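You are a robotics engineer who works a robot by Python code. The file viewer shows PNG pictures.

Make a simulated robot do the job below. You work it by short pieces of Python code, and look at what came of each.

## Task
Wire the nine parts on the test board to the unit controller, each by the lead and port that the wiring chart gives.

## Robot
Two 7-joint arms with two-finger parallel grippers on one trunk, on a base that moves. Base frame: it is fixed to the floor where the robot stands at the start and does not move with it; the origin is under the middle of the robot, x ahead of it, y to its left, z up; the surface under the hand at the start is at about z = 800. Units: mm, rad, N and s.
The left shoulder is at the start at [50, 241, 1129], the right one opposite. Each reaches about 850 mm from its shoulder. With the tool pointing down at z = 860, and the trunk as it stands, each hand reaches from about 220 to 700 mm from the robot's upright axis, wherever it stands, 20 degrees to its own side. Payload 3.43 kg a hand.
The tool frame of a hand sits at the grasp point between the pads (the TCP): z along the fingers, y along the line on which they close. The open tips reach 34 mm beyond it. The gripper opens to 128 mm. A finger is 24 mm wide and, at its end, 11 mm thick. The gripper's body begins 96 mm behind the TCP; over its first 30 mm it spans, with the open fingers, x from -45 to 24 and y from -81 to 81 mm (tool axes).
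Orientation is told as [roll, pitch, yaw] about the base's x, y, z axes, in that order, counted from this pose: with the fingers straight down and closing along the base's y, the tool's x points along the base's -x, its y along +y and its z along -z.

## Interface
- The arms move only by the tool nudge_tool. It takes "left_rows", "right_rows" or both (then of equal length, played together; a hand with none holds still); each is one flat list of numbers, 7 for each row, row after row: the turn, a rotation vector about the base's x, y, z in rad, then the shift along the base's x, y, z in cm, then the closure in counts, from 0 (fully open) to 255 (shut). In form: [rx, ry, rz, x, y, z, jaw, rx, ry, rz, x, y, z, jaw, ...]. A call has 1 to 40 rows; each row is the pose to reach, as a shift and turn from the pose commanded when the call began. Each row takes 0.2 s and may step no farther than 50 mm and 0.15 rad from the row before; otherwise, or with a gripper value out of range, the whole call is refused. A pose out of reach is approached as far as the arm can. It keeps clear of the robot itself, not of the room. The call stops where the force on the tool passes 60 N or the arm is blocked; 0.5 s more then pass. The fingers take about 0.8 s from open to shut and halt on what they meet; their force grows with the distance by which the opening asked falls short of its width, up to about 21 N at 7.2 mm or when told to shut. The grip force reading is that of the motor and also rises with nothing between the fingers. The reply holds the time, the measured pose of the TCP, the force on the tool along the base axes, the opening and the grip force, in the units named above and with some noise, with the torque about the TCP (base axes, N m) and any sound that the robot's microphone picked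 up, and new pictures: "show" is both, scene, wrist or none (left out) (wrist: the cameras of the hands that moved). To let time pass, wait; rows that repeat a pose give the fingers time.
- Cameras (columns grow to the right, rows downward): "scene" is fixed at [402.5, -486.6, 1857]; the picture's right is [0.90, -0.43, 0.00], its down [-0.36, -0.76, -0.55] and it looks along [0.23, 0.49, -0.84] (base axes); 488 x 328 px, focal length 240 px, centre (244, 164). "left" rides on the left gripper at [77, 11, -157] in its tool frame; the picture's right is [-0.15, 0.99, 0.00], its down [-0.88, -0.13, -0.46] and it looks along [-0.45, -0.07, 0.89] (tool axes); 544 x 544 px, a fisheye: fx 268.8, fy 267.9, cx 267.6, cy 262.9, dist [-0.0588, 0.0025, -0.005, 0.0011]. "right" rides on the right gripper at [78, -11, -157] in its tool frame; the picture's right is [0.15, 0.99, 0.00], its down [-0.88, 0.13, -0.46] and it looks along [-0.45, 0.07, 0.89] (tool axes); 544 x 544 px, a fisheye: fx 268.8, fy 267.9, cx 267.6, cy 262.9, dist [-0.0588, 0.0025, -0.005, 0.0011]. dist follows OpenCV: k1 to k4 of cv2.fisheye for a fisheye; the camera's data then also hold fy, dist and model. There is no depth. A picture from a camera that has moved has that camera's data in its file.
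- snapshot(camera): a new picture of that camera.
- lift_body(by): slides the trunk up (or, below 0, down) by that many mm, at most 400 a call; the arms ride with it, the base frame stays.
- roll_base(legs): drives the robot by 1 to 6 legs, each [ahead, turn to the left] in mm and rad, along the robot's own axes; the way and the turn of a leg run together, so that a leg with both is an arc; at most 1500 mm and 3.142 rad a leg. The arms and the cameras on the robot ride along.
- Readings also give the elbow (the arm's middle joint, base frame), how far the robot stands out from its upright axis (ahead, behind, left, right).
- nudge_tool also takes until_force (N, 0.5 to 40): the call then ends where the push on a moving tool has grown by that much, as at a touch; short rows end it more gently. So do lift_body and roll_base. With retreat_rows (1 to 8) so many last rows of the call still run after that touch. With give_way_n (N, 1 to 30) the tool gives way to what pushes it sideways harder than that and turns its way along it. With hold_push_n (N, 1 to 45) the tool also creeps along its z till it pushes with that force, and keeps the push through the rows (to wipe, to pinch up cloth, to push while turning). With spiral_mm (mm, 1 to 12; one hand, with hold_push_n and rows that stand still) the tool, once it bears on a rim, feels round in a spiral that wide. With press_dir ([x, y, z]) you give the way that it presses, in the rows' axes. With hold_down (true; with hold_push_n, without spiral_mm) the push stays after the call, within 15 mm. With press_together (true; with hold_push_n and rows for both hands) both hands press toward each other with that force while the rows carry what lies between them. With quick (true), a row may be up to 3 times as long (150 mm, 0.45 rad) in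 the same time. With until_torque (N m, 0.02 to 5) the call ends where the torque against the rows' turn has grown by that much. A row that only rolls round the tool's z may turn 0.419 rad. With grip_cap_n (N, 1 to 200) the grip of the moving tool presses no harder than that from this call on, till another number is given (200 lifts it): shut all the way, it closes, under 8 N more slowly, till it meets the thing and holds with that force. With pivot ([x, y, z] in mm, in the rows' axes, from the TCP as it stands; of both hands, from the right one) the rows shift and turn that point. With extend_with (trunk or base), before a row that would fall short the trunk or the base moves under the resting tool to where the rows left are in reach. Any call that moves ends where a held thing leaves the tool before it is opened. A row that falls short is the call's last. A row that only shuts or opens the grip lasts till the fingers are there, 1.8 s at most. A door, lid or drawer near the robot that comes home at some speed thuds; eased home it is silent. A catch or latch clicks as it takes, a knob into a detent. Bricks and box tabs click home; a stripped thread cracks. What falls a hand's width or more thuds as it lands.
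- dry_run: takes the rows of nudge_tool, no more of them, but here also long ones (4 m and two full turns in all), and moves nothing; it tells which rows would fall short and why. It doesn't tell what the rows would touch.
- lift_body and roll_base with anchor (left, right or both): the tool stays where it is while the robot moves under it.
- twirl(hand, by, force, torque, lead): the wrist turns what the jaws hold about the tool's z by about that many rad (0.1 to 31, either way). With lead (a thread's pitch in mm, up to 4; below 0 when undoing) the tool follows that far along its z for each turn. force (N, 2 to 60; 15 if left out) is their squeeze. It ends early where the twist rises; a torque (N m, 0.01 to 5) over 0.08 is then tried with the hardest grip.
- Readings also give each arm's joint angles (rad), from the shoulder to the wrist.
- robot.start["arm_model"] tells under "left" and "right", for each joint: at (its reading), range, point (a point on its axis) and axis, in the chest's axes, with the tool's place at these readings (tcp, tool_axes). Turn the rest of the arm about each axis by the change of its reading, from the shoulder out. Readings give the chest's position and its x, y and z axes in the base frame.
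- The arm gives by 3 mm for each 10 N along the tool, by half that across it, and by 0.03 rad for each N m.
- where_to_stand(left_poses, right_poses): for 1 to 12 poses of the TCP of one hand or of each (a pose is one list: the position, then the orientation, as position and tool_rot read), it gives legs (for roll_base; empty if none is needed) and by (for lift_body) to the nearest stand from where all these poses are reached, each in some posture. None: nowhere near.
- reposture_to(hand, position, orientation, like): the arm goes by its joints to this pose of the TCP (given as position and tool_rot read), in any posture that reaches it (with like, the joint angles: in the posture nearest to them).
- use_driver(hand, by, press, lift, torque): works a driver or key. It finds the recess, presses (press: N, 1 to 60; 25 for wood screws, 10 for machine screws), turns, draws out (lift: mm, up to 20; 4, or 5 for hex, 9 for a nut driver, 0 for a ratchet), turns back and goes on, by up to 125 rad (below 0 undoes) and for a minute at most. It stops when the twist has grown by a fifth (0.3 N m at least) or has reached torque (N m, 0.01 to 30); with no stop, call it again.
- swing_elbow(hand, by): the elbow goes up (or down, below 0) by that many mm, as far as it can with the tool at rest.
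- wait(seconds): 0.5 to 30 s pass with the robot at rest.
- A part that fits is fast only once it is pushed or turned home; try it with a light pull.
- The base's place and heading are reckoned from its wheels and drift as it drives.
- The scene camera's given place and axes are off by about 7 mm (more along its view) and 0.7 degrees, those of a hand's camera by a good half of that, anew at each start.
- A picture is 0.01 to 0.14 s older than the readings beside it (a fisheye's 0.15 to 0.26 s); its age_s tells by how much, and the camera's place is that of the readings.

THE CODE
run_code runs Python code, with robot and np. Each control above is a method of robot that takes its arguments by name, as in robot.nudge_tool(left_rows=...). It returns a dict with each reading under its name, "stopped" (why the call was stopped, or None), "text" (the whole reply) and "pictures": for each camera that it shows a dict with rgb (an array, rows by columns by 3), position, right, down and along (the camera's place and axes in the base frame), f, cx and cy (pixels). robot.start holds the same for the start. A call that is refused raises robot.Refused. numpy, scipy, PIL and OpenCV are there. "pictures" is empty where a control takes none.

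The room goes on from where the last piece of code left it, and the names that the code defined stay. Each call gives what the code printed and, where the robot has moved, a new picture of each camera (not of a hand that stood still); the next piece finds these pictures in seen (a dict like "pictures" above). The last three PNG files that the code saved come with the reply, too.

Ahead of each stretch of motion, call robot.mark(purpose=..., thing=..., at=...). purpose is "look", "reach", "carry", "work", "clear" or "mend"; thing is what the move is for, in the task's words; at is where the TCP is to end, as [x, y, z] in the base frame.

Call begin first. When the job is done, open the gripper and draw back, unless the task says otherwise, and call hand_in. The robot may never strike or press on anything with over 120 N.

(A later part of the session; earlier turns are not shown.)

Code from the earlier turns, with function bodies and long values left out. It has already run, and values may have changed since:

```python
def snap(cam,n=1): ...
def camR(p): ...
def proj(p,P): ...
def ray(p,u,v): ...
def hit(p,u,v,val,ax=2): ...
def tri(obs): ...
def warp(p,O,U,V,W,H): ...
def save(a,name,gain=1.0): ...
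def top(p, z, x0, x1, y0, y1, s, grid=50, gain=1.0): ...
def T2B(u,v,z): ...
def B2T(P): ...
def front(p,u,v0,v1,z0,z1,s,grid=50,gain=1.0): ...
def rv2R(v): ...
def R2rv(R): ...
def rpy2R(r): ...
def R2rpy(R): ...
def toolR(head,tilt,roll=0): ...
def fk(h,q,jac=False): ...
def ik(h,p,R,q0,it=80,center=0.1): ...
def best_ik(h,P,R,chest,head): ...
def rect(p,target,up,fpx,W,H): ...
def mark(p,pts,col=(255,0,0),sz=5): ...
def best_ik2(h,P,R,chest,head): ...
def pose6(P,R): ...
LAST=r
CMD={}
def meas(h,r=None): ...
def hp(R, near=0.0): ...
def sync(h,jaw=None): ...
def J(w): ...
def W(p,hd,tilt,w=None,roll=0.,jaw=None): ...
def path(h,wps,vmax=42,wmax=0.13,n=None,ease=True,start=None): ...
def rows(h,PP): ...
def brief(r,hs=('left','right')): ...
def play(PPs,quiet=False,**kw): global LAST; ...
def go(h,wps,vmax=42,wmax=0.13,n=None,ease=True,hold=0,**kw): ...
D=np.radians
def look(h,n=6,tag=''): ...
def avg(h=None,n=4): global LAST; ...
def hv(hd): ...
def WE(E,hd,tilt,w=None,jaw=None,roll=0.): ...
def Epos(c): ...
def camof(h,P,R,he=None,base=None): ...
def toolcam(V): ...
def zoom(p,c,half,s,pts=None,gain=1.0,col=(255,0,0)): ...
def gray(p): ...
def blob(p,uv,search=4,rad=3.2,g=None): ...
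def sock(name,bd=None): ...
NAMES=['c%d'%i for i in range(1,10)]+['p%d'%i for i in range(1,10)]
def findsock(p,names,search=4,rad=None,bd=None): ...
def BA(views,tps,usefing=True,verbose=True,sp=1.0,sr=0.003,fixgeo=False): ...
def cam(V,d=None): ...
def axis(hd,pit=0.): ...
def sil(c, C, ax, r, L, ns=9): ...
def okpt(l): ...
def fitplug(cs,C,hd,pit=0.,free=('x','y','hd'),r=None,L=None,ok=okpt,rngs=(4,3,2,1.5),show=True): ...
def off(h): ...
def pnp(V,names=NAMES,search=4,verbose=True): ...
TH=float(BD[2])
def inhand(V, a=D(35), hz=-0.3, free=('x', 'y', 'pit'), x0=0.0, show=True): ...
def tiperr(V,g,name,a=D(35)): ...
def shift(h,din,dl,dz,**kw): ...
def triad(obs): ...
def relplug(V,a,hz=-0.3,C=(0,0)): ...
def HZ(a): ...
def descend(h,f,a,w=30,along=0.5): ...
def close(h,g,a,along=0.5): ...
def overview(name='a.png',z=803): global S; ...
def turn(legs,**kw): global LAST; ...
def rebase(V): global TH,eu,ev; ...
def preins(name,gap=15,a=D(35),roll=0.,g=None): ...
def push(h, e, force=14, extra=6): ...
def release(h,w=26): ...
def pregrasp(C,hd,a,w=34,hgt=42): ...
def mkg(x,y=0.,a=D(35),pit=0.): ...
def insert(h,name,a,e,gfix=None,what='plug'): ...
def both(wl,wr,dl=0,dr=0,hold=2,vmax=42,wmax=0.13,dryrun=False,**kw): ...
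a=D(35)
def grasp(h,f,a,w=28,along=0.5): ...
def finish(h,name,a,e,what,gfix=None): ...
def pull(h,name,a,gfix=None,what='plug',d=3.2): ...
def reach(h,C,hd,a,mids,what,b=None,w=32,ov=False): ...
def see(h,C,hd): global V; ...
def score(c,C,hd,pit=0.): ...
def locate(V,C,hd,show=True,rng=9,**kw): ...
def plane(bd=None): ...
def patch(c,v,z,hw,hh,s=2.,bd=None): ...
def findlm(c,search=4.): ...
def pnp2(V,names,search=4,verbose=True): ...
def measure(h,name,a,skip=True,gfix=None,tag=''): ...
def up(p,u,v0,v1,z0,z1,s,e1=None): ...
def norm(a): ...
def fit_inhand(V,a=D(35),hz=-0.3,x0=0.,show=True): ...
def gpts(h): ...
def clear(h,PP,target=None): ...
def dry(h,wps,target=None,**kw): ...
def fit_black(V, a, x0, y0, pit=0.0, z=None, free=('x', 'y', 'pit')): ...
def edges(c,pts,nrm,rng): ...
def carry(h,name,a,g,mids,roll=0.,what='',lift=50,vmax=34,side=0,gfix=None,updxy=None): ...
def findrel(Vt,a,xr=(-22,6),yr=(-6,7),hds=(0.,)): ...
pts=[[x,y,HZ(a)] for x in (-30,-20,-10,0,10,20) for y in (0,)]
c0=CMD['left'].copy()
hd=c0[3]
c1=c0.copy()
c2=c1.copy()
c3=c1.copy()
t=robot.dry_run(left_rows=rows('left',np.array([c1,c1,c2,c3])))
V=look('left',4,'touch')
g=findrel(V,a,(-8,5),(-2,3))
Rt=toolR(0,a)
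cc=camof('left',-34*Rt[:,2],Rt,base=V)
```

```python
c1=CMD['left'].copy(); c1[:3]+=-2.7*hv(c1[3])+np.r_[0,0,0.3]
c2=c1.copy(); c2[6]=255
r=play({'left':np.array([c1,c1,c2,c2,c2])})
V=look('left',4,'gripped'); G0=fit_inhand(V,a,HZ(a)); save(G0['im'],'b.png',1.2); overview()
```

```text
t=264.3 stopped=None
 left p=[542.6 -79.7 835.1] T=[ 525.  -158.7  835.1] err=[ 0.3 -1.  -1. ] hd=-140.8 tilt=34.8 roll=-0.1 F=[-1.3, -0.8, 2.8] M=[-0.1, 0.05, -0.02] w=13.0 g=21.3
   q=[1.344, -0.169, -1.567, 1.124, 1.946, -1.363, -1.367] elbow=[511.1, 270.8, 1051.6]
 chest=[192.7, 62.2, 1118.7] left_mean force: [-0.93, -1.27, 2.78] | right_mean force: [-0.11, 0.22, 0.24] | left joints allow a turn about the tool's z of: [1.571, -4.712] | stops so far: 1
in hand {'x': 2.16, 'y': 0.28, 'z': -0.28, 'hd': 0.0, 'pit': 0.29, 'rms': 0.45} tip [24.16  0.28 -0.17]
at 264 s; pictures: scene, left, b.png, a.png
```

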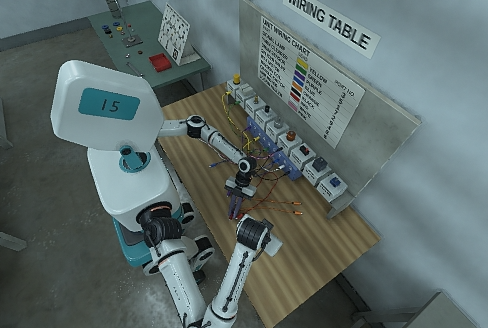

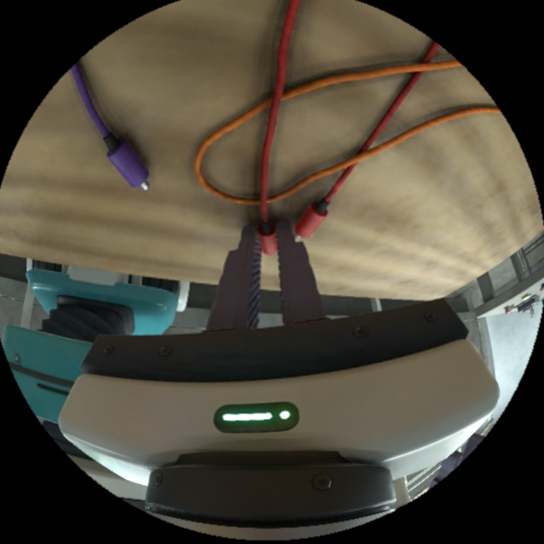

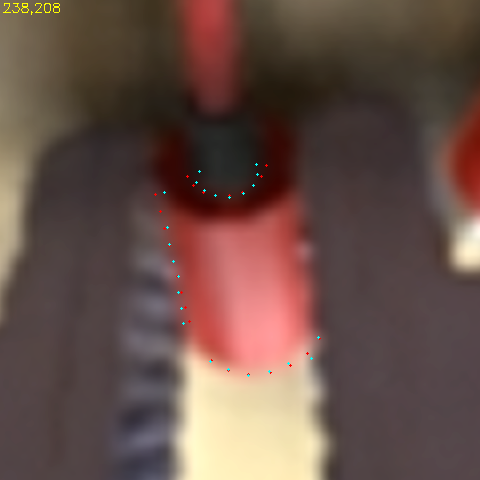

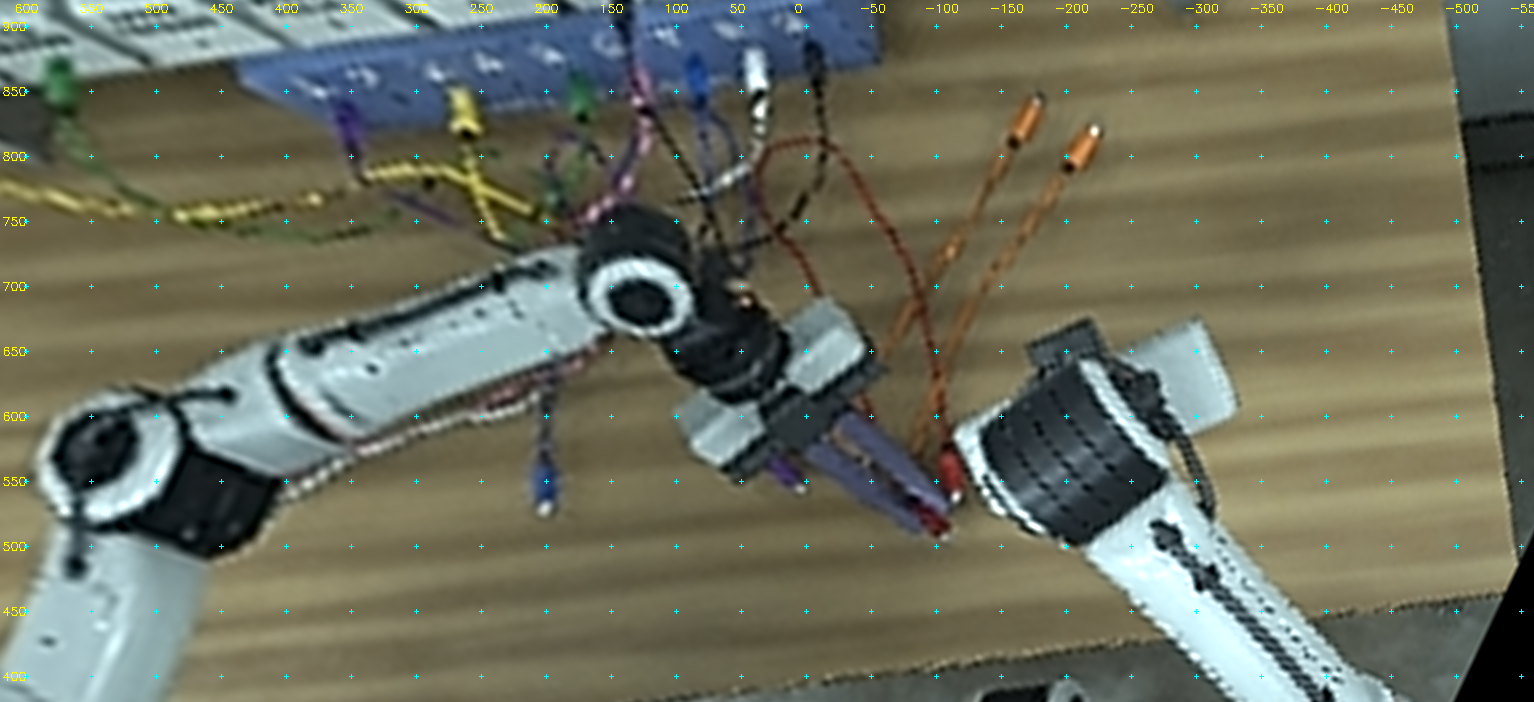

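```python
for n in NAMES: print(n,np.round(sock(n),0),end='; ')
print()
mids=[W([590,-30,925],D(-108),D(30),jaw=255),W([660,100,955],D(-45),D(30),jaw=255)]
h='left';name='c4'
for roll in (0,D(15),D(25)):
    g0=mkg(G0['x'],0,a); c0=CMD[h].copy(); up=c0.copy(); up[2]+=50; up[:2]+=[8,6]
    m2=preins(name,55,a,roll,g0); m2[2]+=20
    t=dry(h,[up]+mids+[m2,preins(name,26,a,roll,g0),preins(name,12,a,roll,g0),preins(name,-17,a,roll,g0)],vmax=34,target=name)
S=snap('scene',6); save(top(S,803,620,920,-150,420,2.6,gain=1.4),'a.png')
```

```text
c1 [819. 338. 846.]; c2 [825. 294. 846.]; c3 [832. 251. 846.]; c4 [838. 207. 846.]; c5 [845. 164. 846.]; c6 [851. 120. 846.]; c7 [858.  77. 846.]; c8 [864.  33. 846.]; c9 [871. -10. 846.]; p1 [789. 540. 952.]; p2 [803. 446. 952.]; p3 [817. 352. 952.]; p4 [831. 258. 952.]; p5 [845. 164. 952.]; p6 [859.  70. 952.]; p7 [873. -24. 952.]; p8 [ 887. -118.  952.]; p9 [ 901. -212.  952.]; 
27 rows: every row is in reach | clearance {'body-board': (44.9, 79), 'body-table': (113.2, 0), 'fing-board': (-2.7, 79), 'fing-c3': (13.5, 79), 'fing-c5': (13.5, 79)}
27 rows: every row is in reach | clearance {'body-board': (44.9, 79), 'body-table': (113.4, 0), 'fing-board': (-2.7, 79), 'fing-c5': (8.5, 79), 'fing-c3': (19.9, 78), 'body-p6': (20.6, 79)}
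28 rows: every row is in reach | clearance {'body-board': (44.9, 79), 'body-table': (95.7, 79), 'fing-board': (-2.7, 79), 'fing-c5': (7.5, 79), 'fing-c3': (19.7, 78), 'body-p6': (12.2, 79)}
at 264 s; pictures: scene, a.png
```

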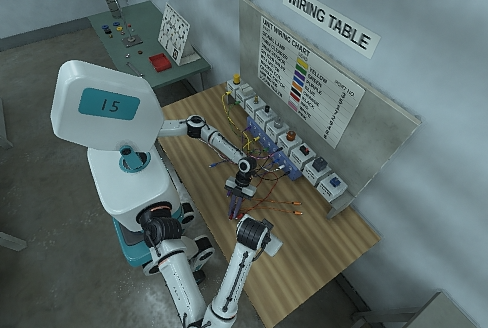

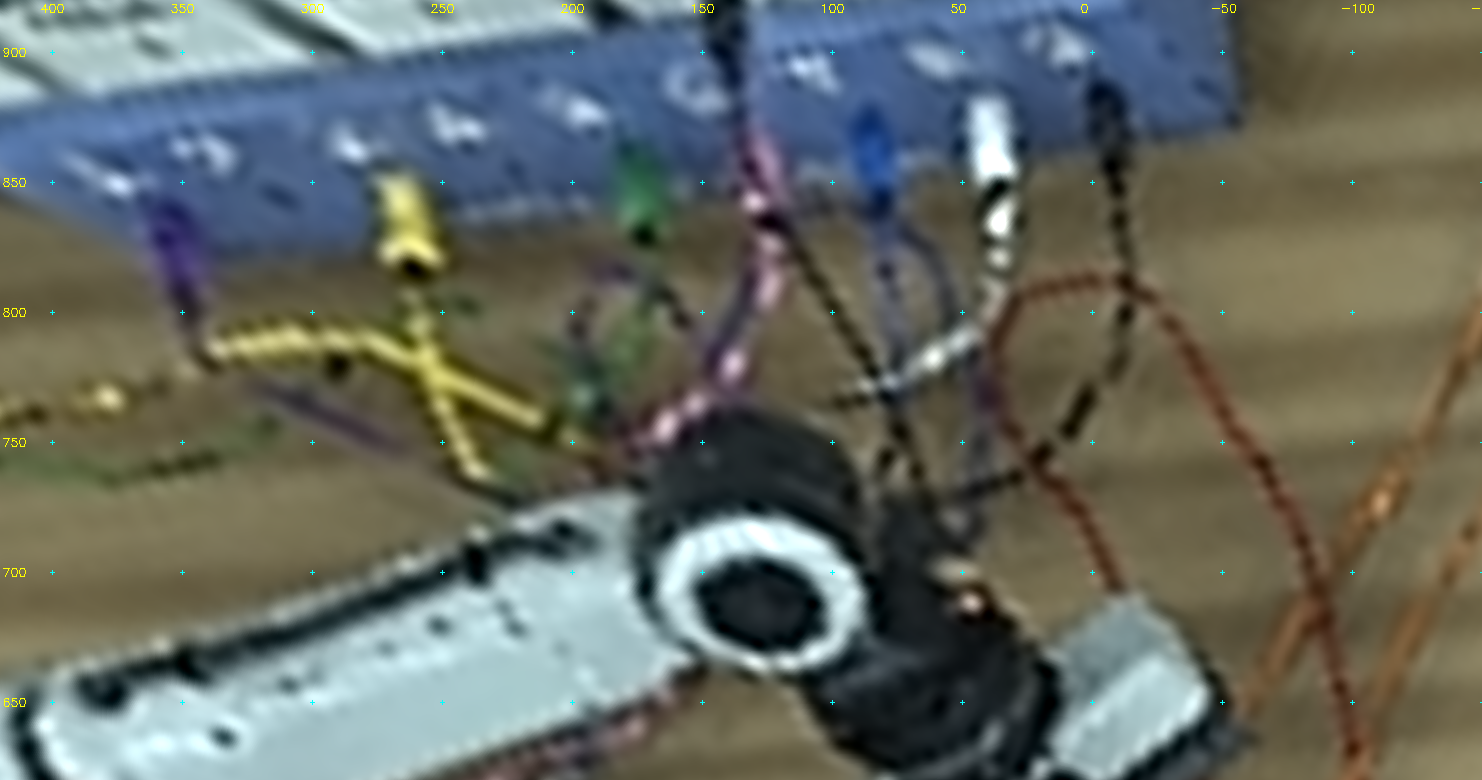

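```python
out=carry('left','c4',a,G0,mids,roll=0.,what='red lead plug to controller port 4',updxy=np.r_[8.,6.])
overview()
```

```text
27 rows: every row is in reach | clearance {'body-board': (44.9, 79), 'body-table': (113.2, 0), 'fing-board': (-2.7, 79), 'fing-c3': (13.5, 79), 'fing-c5': (13.5, 79)}
t=270.1 stopped=None
 left p=[783.  202.2 870.8] T=[804.2  84.7 870.8] err=[-0.2  3.1 -3. ] hd=8.5 tilt=35.0 roll=-0.3 F=[0.5, -0.9, -0.1] M=[-0.02, 0.0, 0.04] w=13.0 g=21.1
   q=[1.682, 0.337, -1.878, 1.583, 1.044, -1.157, 1.457] elbow=[497.4, 431.8, 1142.7]
 chest=[193.5, 63.2, 1116.3] left_mean force: [0.24, -0.35, 0.19] | right_mean force: [0.1, 0.04, -0.19] | left joints allow a turn about the tool's z of: [4.538, -2.618] | stops so far: 1
in hand {'x': 0.8, 'y': -0.13, 'z': -0.28, 'hd': 0.0, 'pit': -1.05, 'rms': 0.31} tip [22.8  -0.13 -0.69]
 marks c2 c4 p7 p8 d1 d2 d6 d7 d8 d9 rms 0.44 dv [-0.124 -1.258  1.369  0.007  0.003 -0.002]
tip - socket (in, left, up) [-13.52   2.02  -2.13] axis yaw/pitch deg [-0.1 -1.2]
at 270 s; pictures: scene, left, c.png, a.png
```

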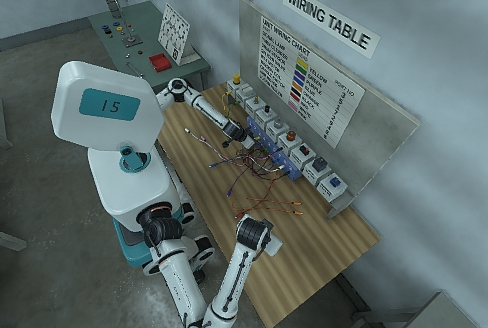

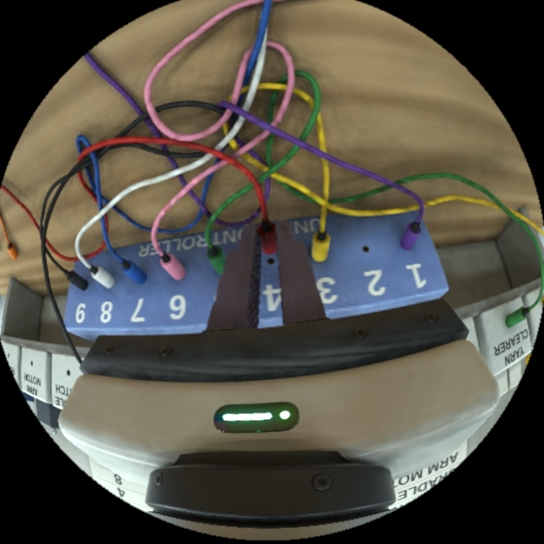

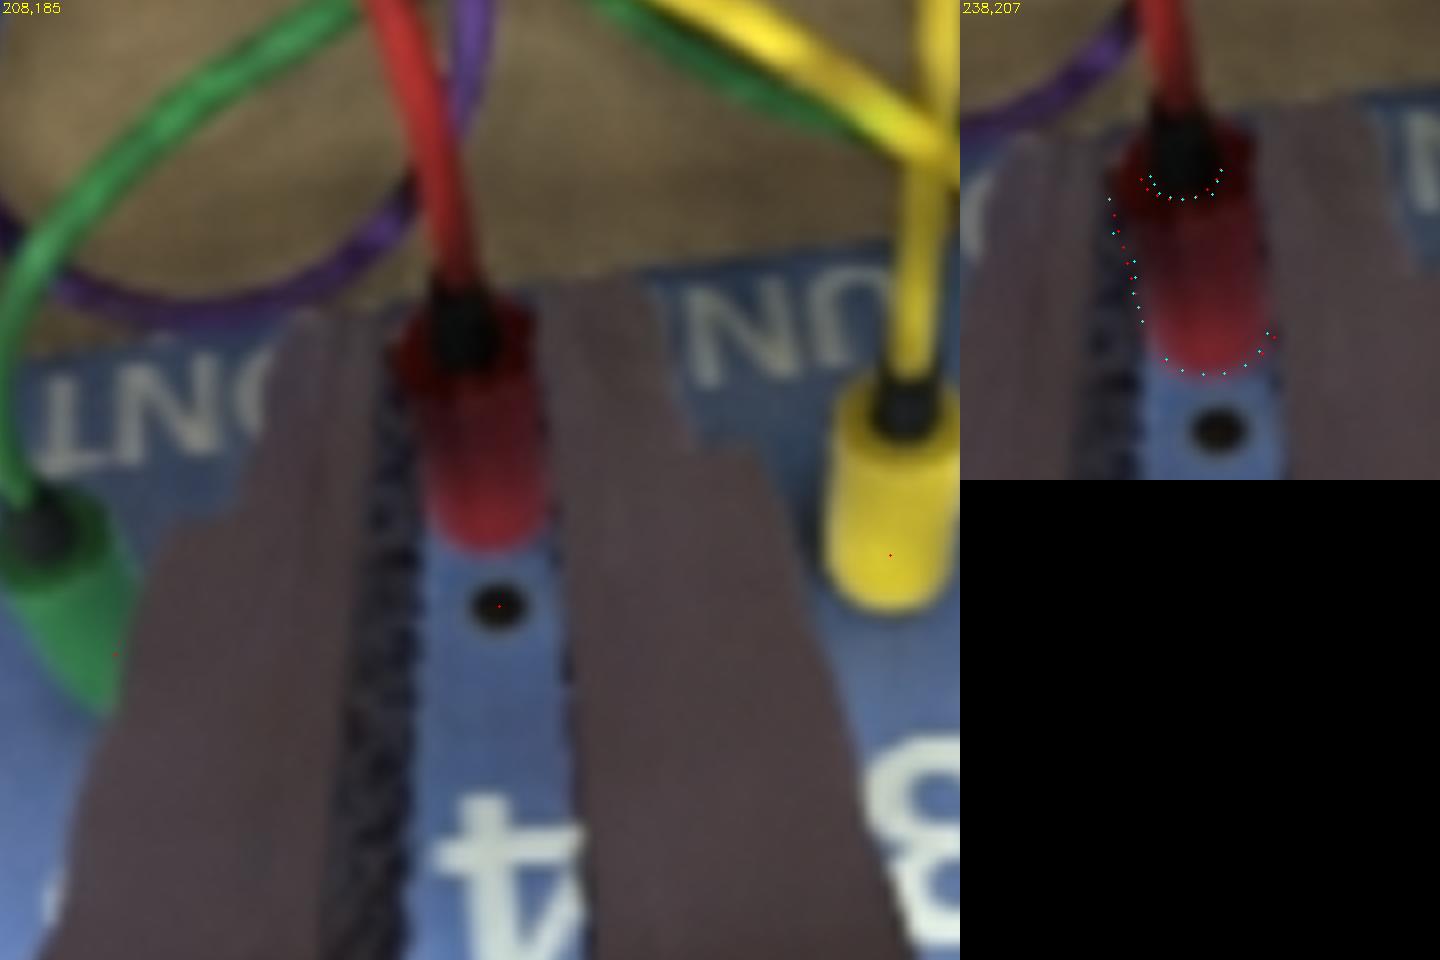

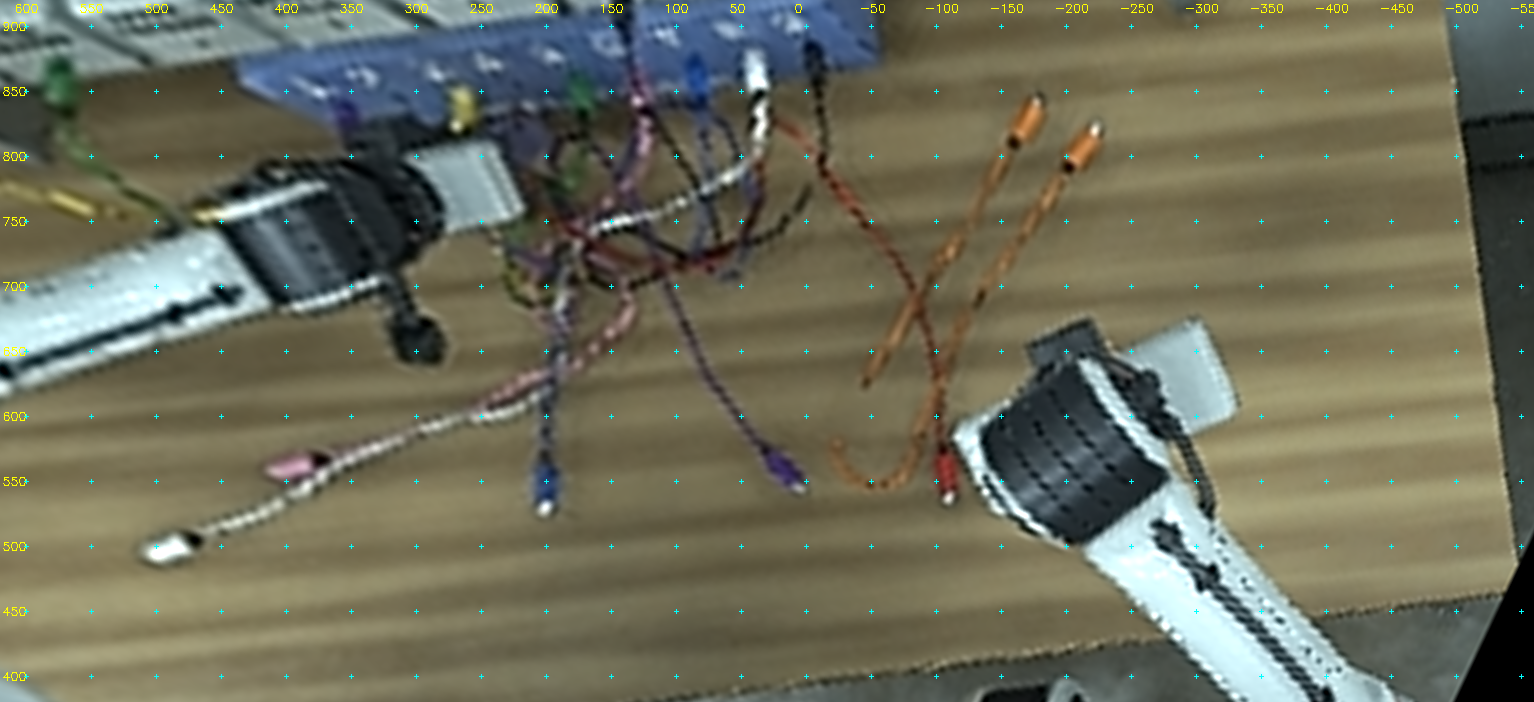

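```python
V,g,e=out; V,g,e=finish('left','c4',a,e,'red lead plug in controller port 4')
```

```text
in hand {'x': 1.0, 'y': 0.03, 'z': -0.28, 'hd': 0.0, 'pit': -0.2, 'rms': 0.43} tip [23.    0.03 -0.36]
 marks c2 p7 p8 d1 d2 d3 d6 d7 d8 d9 rms 0.44 dv [-0.669 -0.382  0.049  0.001  0.    -0.001]
tip - socket (in, left, up) [-3.82 -0.72  1.12] axis yaw/pitch deg [-0.1 -0.3]
t=274.4 stopped=stopped in row 13 (left hand): the force on the tool changed by as much as was asked; the commanded pose now lies on the row's line, as far along as the tool got
 left p=[804.4 202.4 874.8] T=[825.4  81.8 874.8] err=[-9.3  0.2 -0.2] hd=8.8 tilt=34.4 roll=-0.1 F=[-3.2, 0.9, 0.6] M=[0.06, 0.07, 0.09] w=12.9 g=20.7
   q=[1.665, 0.3, -1.854, 1.468, 1.084, -1.143, 1.374] elbow=[500.8, 417.6, 1142.0]
 chest=[193.4, 63.2, 1116.3] left joints allow a turn about the tool's z of: [4.538, -2.618] | heard: snap | stops so far: 1 | stopped in row 13 (left hand): the force on the tool changed by as much as was asked; the commanded pose now lies on the row's line, as far along as the tool got
in hand {'x': 0.95, 'y': 0.07, 'z': -0.28, 'hd': 0.0, 'pit': 0.04, 'rms': 0.3} tip [22.95  0.07 -0.27]
 marks c2 p7 p8 d1 d2 d3 d6 d7 l7 d8 d9 rms 0.39 dv [-0.463 -0.874 -0.247  0.004  0.002 -0.002]
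tip - socket (in, left, up) [ 7.3  -0.24  0.3 ] axis yaw/pitch deg [ 0.2 -0.6]
pull: force along pin 4.5 N, side -0.7, up -1.2 []
in hand {'x': 1.09, 'y': 0.15, 'z': -0.28, 'hd': 0.0, 'pit': 0.22, 'rms': 0.27} tip [23.09  0.15 -0.2 ]
 marks c2 p7 p8 d1 d2 d3 d6 d7 l7 d8 d9 rms 0.43 dv [-0.312  0.291 -0.321  0.002  0.    -0.001]
tip - socket (in, left, up) [ 7.32 -0.2   0.49] axis yaw/pitch deg [-0.4  0.5]
DONE ['c3', 'p1', 'c9', 'c7', 'c6', 'c8', 'c5', 'c1', 'p2', 'p6', 'c4']
at 276 s; pictures: scene, left, c.png
```

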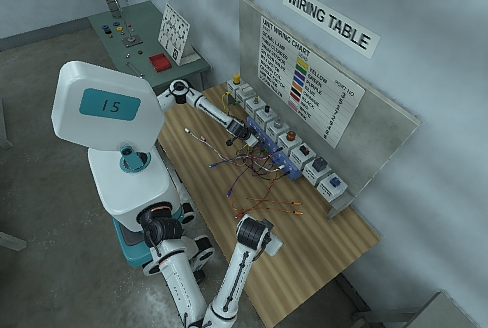

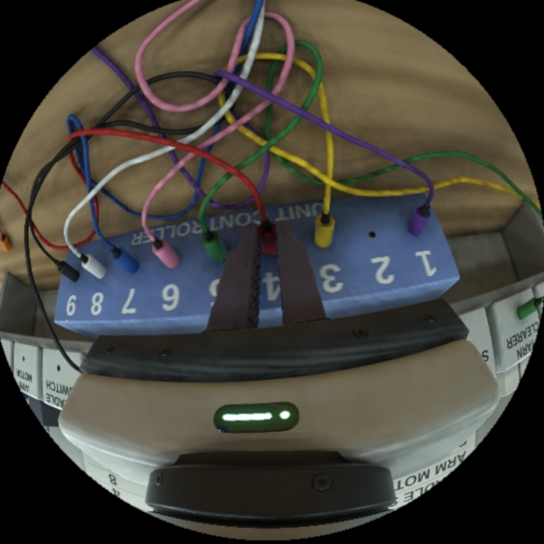

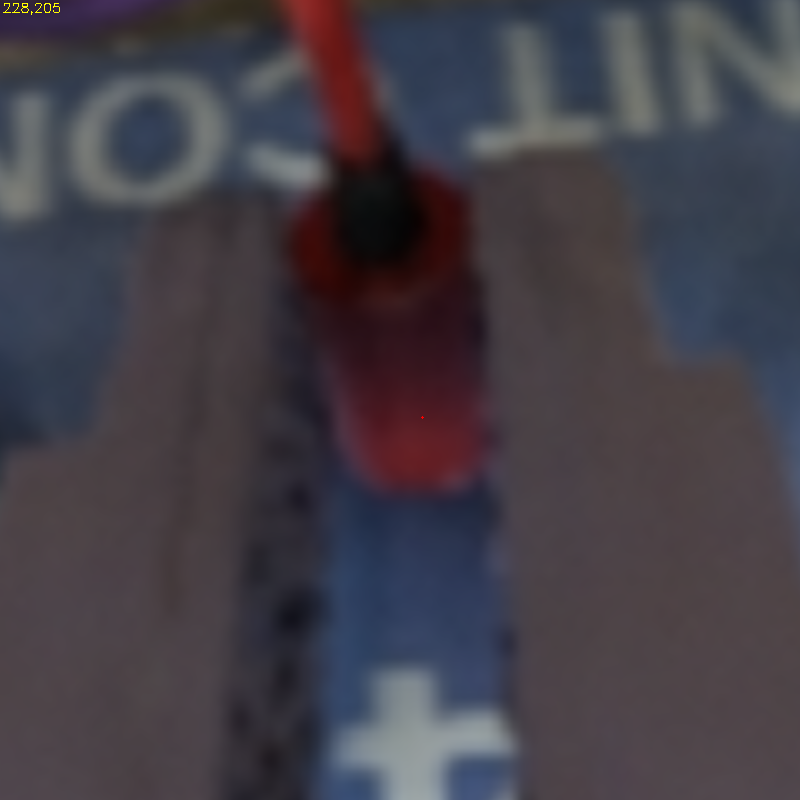

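```python
def chk(h,wps,n=30):
    PP=path(h,wps,n=n,ease=False); t=robot.dry_run(**{h+'_rows':rows(h,PP)}); return t['text']
CA=np.r_[833,-161,807.]; hA=D(-26)
for roll in (0,D(-15),D(-25)):
    print('left',np.degrees(roll),chk('left',[W([700,100,960],D(-10),a,32),WE(CA+[0,0,40],hA,a,32,roll=roll),WE(CA,hA,a,32,roll=roll)])[:400])
print('right',chk('right',[pregrasp(CA,hA,a,32),WE(CA,hA,a,32)])[:400])
S=snap('scene',8); save(top(S,807,640,920,-330,30,4,gain=1.3),'a.png')
```

```text
left 0.0 left hand would fall short: row 23, 24, 25, 26, 27, 28, 29, 30 (row 23: the arm would meet the robot's body; short by 18.0 mm and 0.017 rad; no clear posture reaches the last pose from here; with extend_with the robot looks for a place from which the rows are in reach)
left -14.999999999999998 left hand would fall short: row 24, 25, 26, 27, 28, 29, 30 (row 24: the arm would meet the robot's body; short by 6.0 mm and 0.0 rad; no clear posture reaches the last pose from here; it does with the base 200.0 mm ahead and 0.0 to the left and the trunk moved by -150.0; with extend_with the robot looks for a place from which the rows are in reach)
left -25.0 left hand would fall short: row 25, 26, 27, 28, 29, 30 (row 25: the arm would meet the robot's body; short by 5.0 mm and 0.017 rad; no clear posture reaches the last pose from here; it does with the base 100.0 mm ahead and 0.0 to the left; with extend_with the robot looks for a place from which the rows are in reach)
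right every row is in reach
at 276 s; pictures: scene, a.png
```

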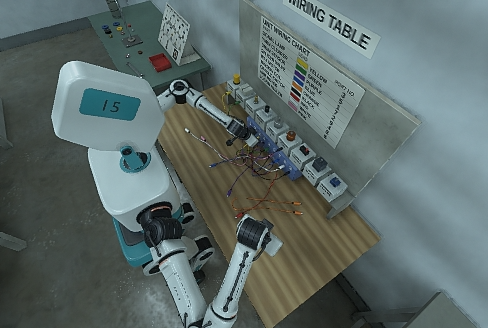

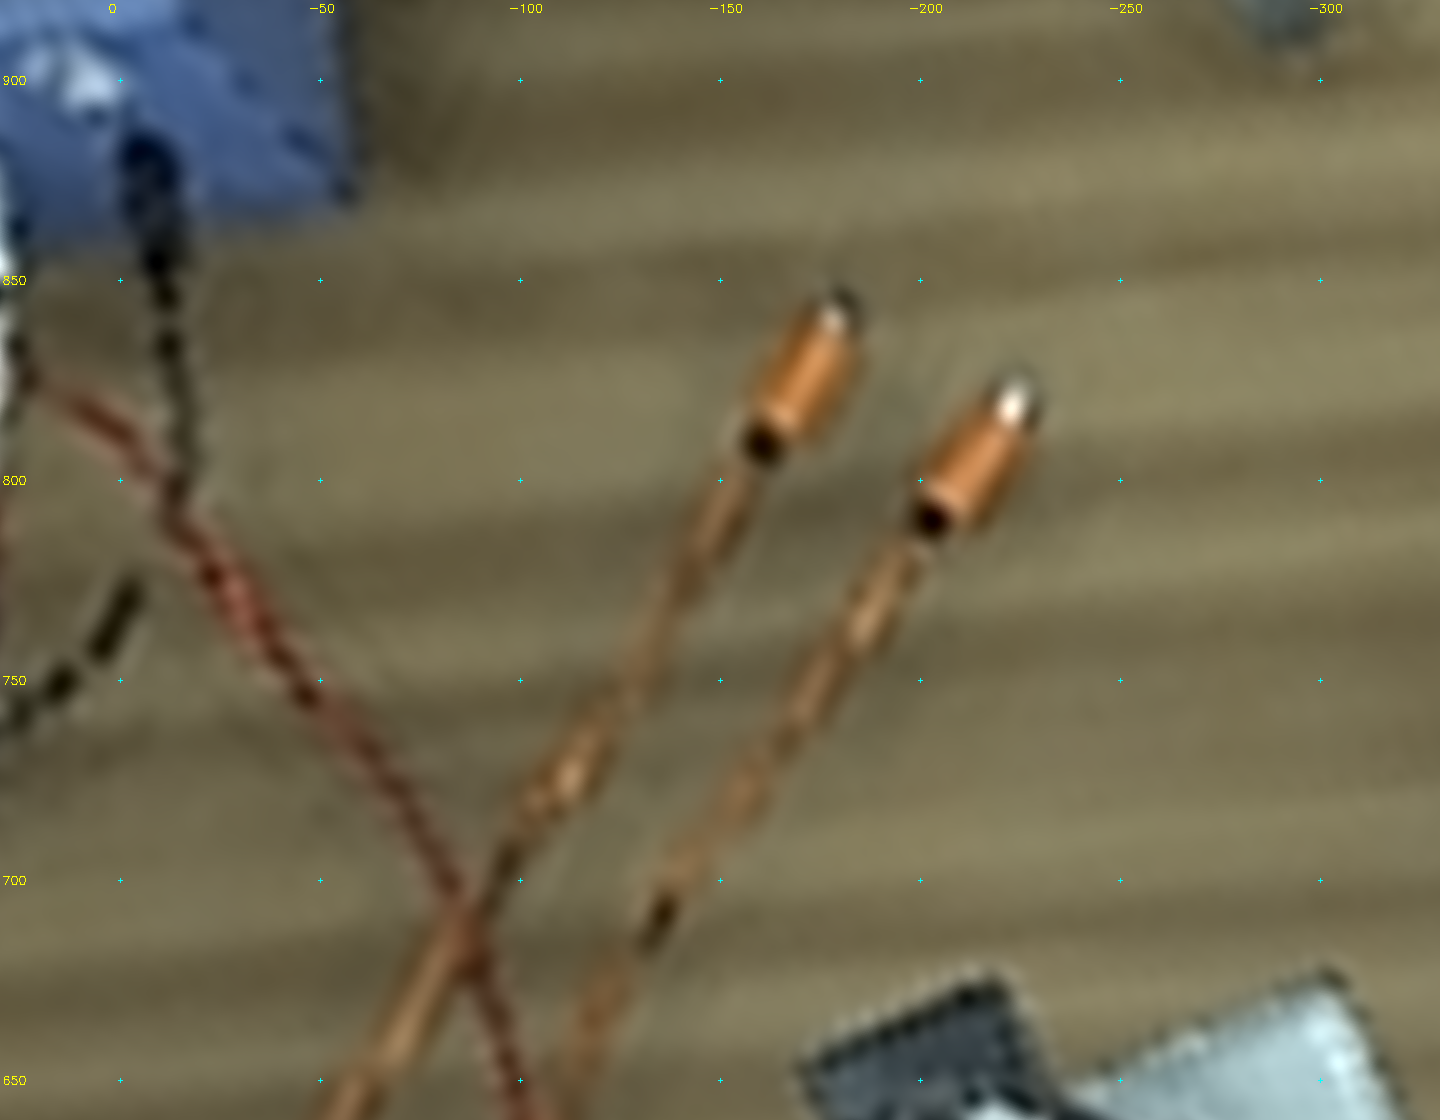

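```python
def chk2(wl,wr,n=40):
    A={'left':path('left',wl,n=n//2,ease=False),'right':path('right',wr,n=n,ease=False)}
    A['left']=np.vstack([A['left']]+[A['left'][-1:]]*(n-len(A['left'])))
    t=robot.dry_run(**{h+'_rows':rows(h,PP) for h,PP in A.items()}); return t['text']
g0=mkg(0.5,0,a)
PL_=W([560,500,1040],D(10),D(25),32)
for roll in (0,D(10),D(15),D(20),D(25)):
    m2=preins('c2',55,a,roll,g0); m2[2]+=20
    wr=[pregrasp(CA,hA,a,32),WE(CA,hA,a,32),W([740,-100,930],D(-15),a,jaw=255),W([700,120,960],D(0),a,roll=roll/2,jaw=255),m2,preins('c2',12,a,roll,g0),preins('c2',-17,a,roll,g0)]
    print(np.degrees(roll),chk2([W([740,260,930],TH,a,30),PL_],wr)[:300]); print(clear('right',path('right',wr,n=120,ease=False),'c2'))
```

```text
0.0 right hand would fall short: row 39, 40 (row 39: the arm would meet the robot's body; short by 12.0 mm and 0.0 rad; no clear posture reaches the last pose from here; it does with the base 200.0 mm ahead and 0.0 to the left; it does with the tool turned by [0.07, -0.524, 0.0] rad about the base axes;
{'body-board': (43.2, 119), 'body-table': (103.1, 48), 'fing-board': (-4.3, 119), 'fing-c1': (13.5, 119), 'fing-c3': (13.5, 119)}
10.0 every row is in reach
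{'body-board': (43.2, 119), 'body-table': (101.8, 48), 'fing-board': (-4.3, 119), 'fing-c3': (9.8, 119), 'fing-c1': (18.1, 118)}
14.999999999999998 every row is in reach
{'body-board': (43.2, 119), 'body-table': (101.3, 48), 'fing-board': (-4.3, 119), 'fing-c3': (8.5, 118), 'fing-c1': (19.9, 117)}
20.0 every row is in reach
{'body-board': (43.2, 119), 'body-table': (100.7, 48), 'fing-board': (-4.3, 119), 'fing-c3': (7.8, 119), 'fing-c1': (19.7, 117)}
25.0 every row is in reach
{'body-board': (43.2, 119), 'body-table': (95.7, 119), 'fing-board': (-4.3, 119), 'fing-c3': (7.5, 119), 'fing-c1': (19.7, 117)}
at 276 s; pictures: scene
```

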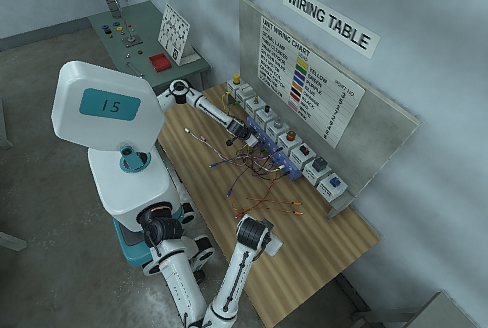

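```python
b=release('left')
wl=[b,W([715,250,960],TH,D(32),30),PL_]
wr=[W([700,-200,960],D(-10),D(30),32),pregrasp(CA,hA,a,32)]
print(clear('left',path('left',wl,n=60,ease=False),'c4'),clear('right',path('right',wr,n=60,ease=False)))
robot.mark(purpose='reach',thing='orange lead plug (left hand draws back)',at=[float(x) for x in WE(CA,hA,a,30)[:3]])
r=both(wl,wr)
f=see('right',CA,hA)
```

```text
opened 25.8 [-0.4, 0.4, 0.0]
{'body-board': (56.8, 0), 'body-table': (145.8, 0), 'fing-board': (9.2, 0), 'fing-c3': (15.8, 0), 'fing-c5': (13.6, 0)} {'body-board': (56.2, 59), 'body-table': (141.7, 59), 'fing-board': (48.7, 59)}
13 rows every row is in reach
t=279.3 stopped=None
 left p=[ 559.6  499.7 1038.8] T=[ 627.1  411.9 1038.8] err=[-0.4 -0.3 -1.2] hd=10.0 tilt=24.9 roll=-0.3 F=[0.8, -0.2, 0.3] M=[0.03, 0.02, 0.0] w=31.7 g=0.0
   q=[2.065, 1.473, -1.599, 2.117, 1.581, -1.606, 0.689] elbow=[217.0, 615.6, 1137.9]
 right p=[ 803.9 -146.9  879. ] T=[ 773.5 -263.6  879. ] err=[ 1.  -0.6  2.1] hd=-25.9 tilt=35.4 roll=0.1 F=[-0.1, 0.4, 0.0] M=[-0.02, 0.01, 0.01] w=32.6 g=0.0
   q=[1.637, 0.777, -1.801, 1.765, 0.958, -1.408, 1.676] elbow=[531.0, -340.8, 1127.1]
 chest=[193.6, 63.1, 1116.2] left_mean force: [-0.24, 0.09, -0.69] | right_mean force: [0.24, 0.07, -0.04] | left joints allow a turn about the tool's z of: [3.665, -2.269] | right joints allow a turn about the tool's z of: [1.396, -4.887] | stops so far: 1
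{'x': 832.6, 'y': -160.25, 'z': 807.0, 'hd': -32.83, 'pit': 0.0, 'r': 7.0, 'L': 26.6, 'rms': 0.64}
at 279 s; pictures: scene, right, left, b.png, c.png, a.png
```

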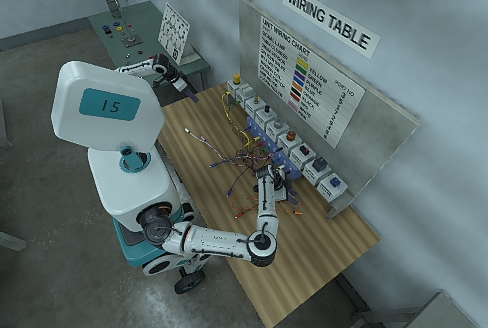

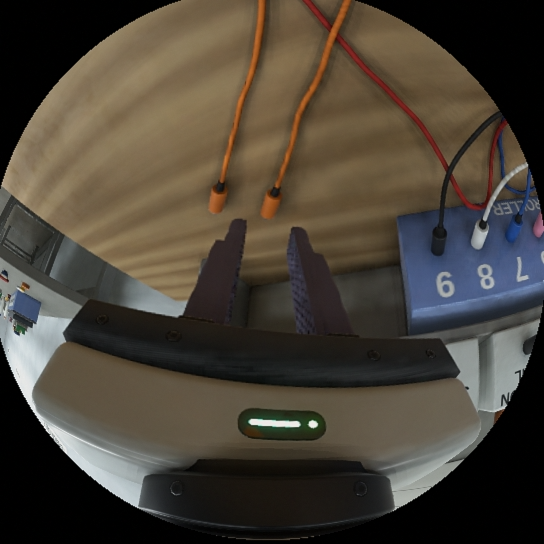

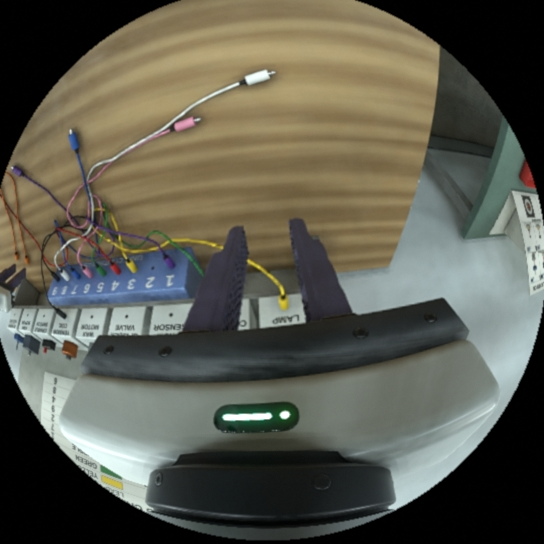

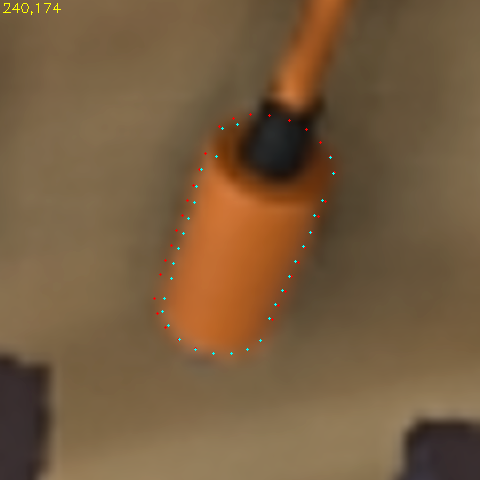

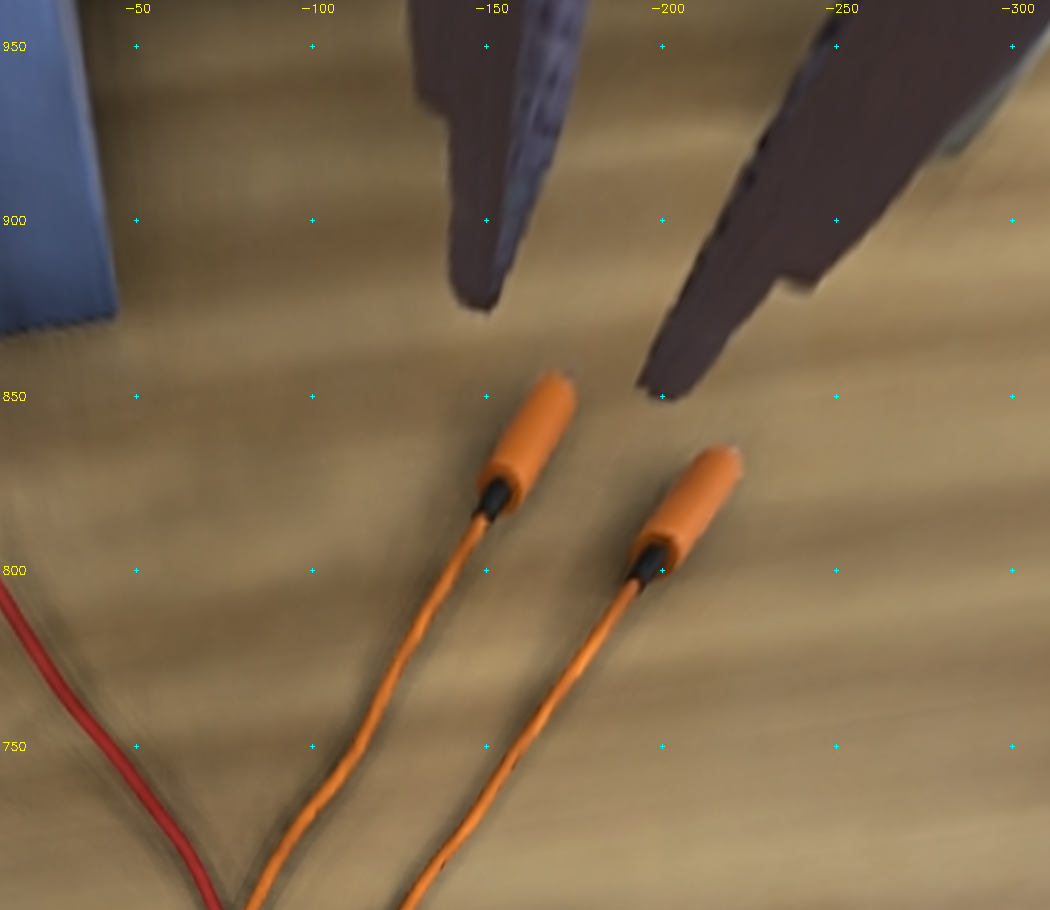

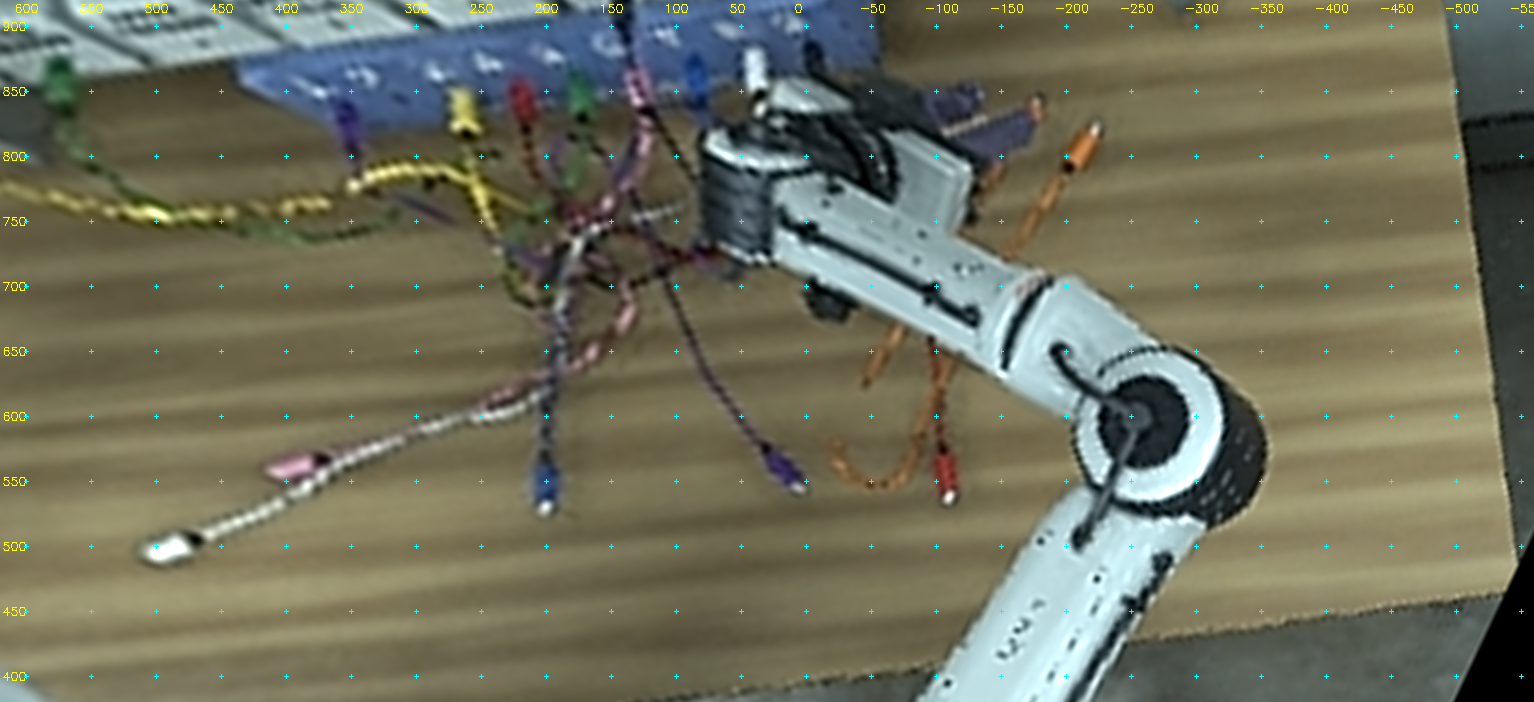

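```python
G0=grasp('right',f,a)
```

```text
t=283.7 stopped=stopped in row 10 (right hand): the force on the tool changed by as much as was asked; the commanded pose now lies on the row's line, as far along as the tool got
 right p=[ 818.9 -149.7  835.2] T=[ 787.9 -268.6  835.2] err=[2.3 0.2 3.3] hd=-32.9 tilt=35.1 roll=0.0 F=[0.2, 0.4, 1.1] M=[-0.01, -0.02, -0.03] w=27.6 g=0.0
   q=[1.564, 0.688, -1.84, 1.618, 0.927, -1.384, 1.782] elbow=[546.5, -319.3, 1109.9]
 chest=[193.4, 63.1, 1116.0] right joints allow a turn about the tool's z of: [2.618, -4.887] | stops so far: 1 | stopped in row 10 (right hand): the force on the tool changed by as much as was asked; the commanded pose now lies on the row's line, as far along as the tool got
{'x': -2.75, 'y': -0.26, 'z': -0.28, 'hd': 1.24, 'pit': 0.0, 'r': 7.0, 'L': 26.6, 'rms': 0.28}
E [ 835.3 -160.3  807.3] aim [ 833.  -160.5  807.6]
t=285.0 stopped=None
 right p=[ 816.4 -149.3  834.2] T=[ 785.5 -267.9  834.2] err=[-0.6 -0.8 -1. ] hd=-32.9 tilt=35.2 roll=-0.0 F=[-0.6, -0.1, 2.7] M=[-0.04, -0.03, 0.02] w=12.6 g=20.7
   q=[1.564, 0.688, -1.84, 1.627, 0.923, -1.389, 1.789] elbow=[548.0, -319.2, 1108.1]
 chest=[193.3, 63.1, 1116.0] left_mean force: [0.01, -0.15, -0.26] | right_mean force: [-0.55, -0.29, 2.5] | right joints allow a turn about the tool's z of: [2.618, -4.887] | stops so far: 1
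in hand {'x': -1.11, 'y': -0.1, 'z': -0.28, 'hd': 0.0, 'pit': 0.18, 'rms': 0.22} tip [20.89 -0.1  -0.21]
at 285 s; pictures: scene, right, b.png
```

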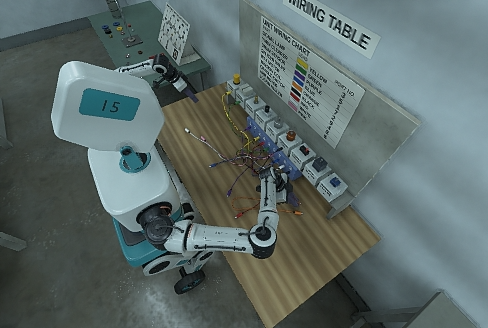

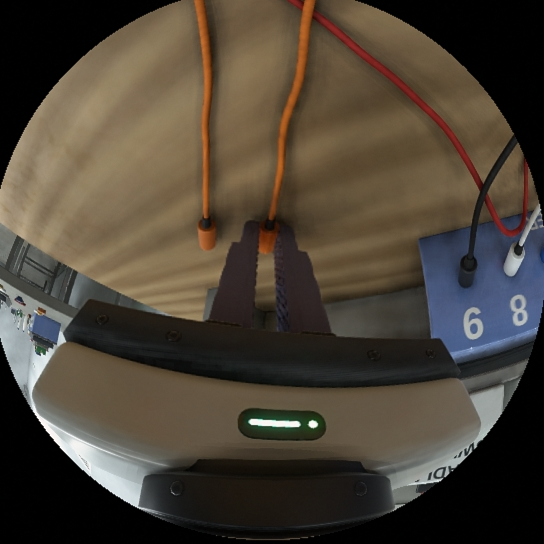

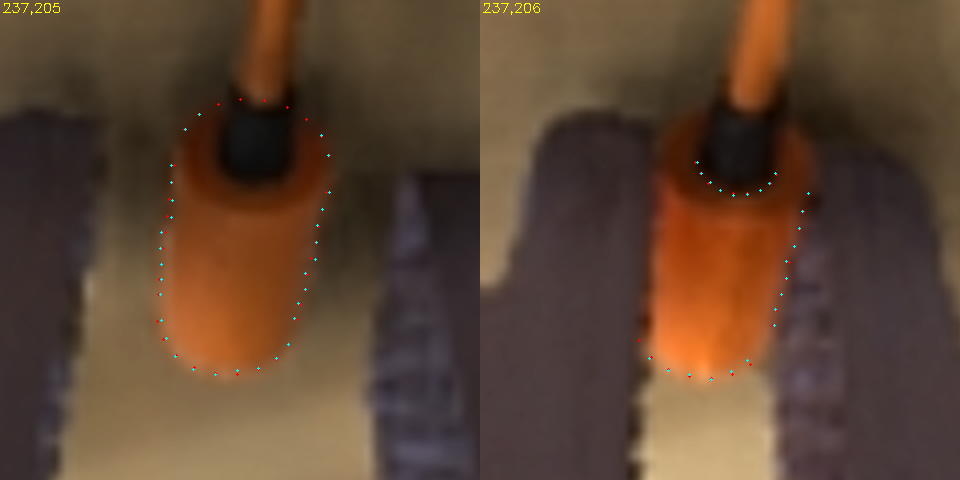

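```python
ro=D(15)
mids=[W([735,-95,930],D(-18),a,jaw=255),W([665,70,945],D(-4),a,roll=ro/3,jaw=255),W([690,215,935],TH,a,roll=ro*0.8,jaw=255)]
out=carry('right','c2',a,G0,mids,roll=ro,what='orange lead plug to controller port 2')
overview()
```

```text
22 rows: every row is in reach | clearance {'body-board': (33.9, 0), 'body-table': (108.1, 0), 'fing-board': (-5.9, 79), 'fing-c3': (8.5, 78), 'fing-c1': (19.9, 76)}
t=289.8 stopped=None
 right p=[773.2 277.4 872.1] T=[805.6 160.6 872.1] err=[-1.4 -2.  -0.7] hd=8.8 tilt=35.3 roll=15.2 F=[-0.8, 0.2, 0.1] M=[-0.01, 0.04, -0.01] w=12.6 g=21.1
   q=[1.489, -0.099, -1.667, 1.148, 0.962, -1.068, 1.492] elbow=[567.2, -85.2, 1093.4]
 chest=[193.8, 62.2, 1120.2] left_mean force: [0.14, 0.36, 0.0] | right_mean force: [-0.14, -0.35, -0.1] | right joints allow a turn about the tool's z of: [1.92, -4.538] | stops so far: 1
in hand {'x': -1.84, 'y': -0.07, 'z': -0.28, 'hd': 0.0, 'pit': -1.51, 'rms': 0.26} tip [20.15 -0.07 -0.86]
 marks c2 l1 d7 t1 rms 0.23 dv [-0.625  0.756 -0.034 -0.     0.001 -0.001]
tip - socket (in, left, up) [-14.8   -0.7   -1.13] axis yaw/pitch deg [ 0.6 -1.2]
at 290 s; pictures: scene, right, c.png, a.png
```

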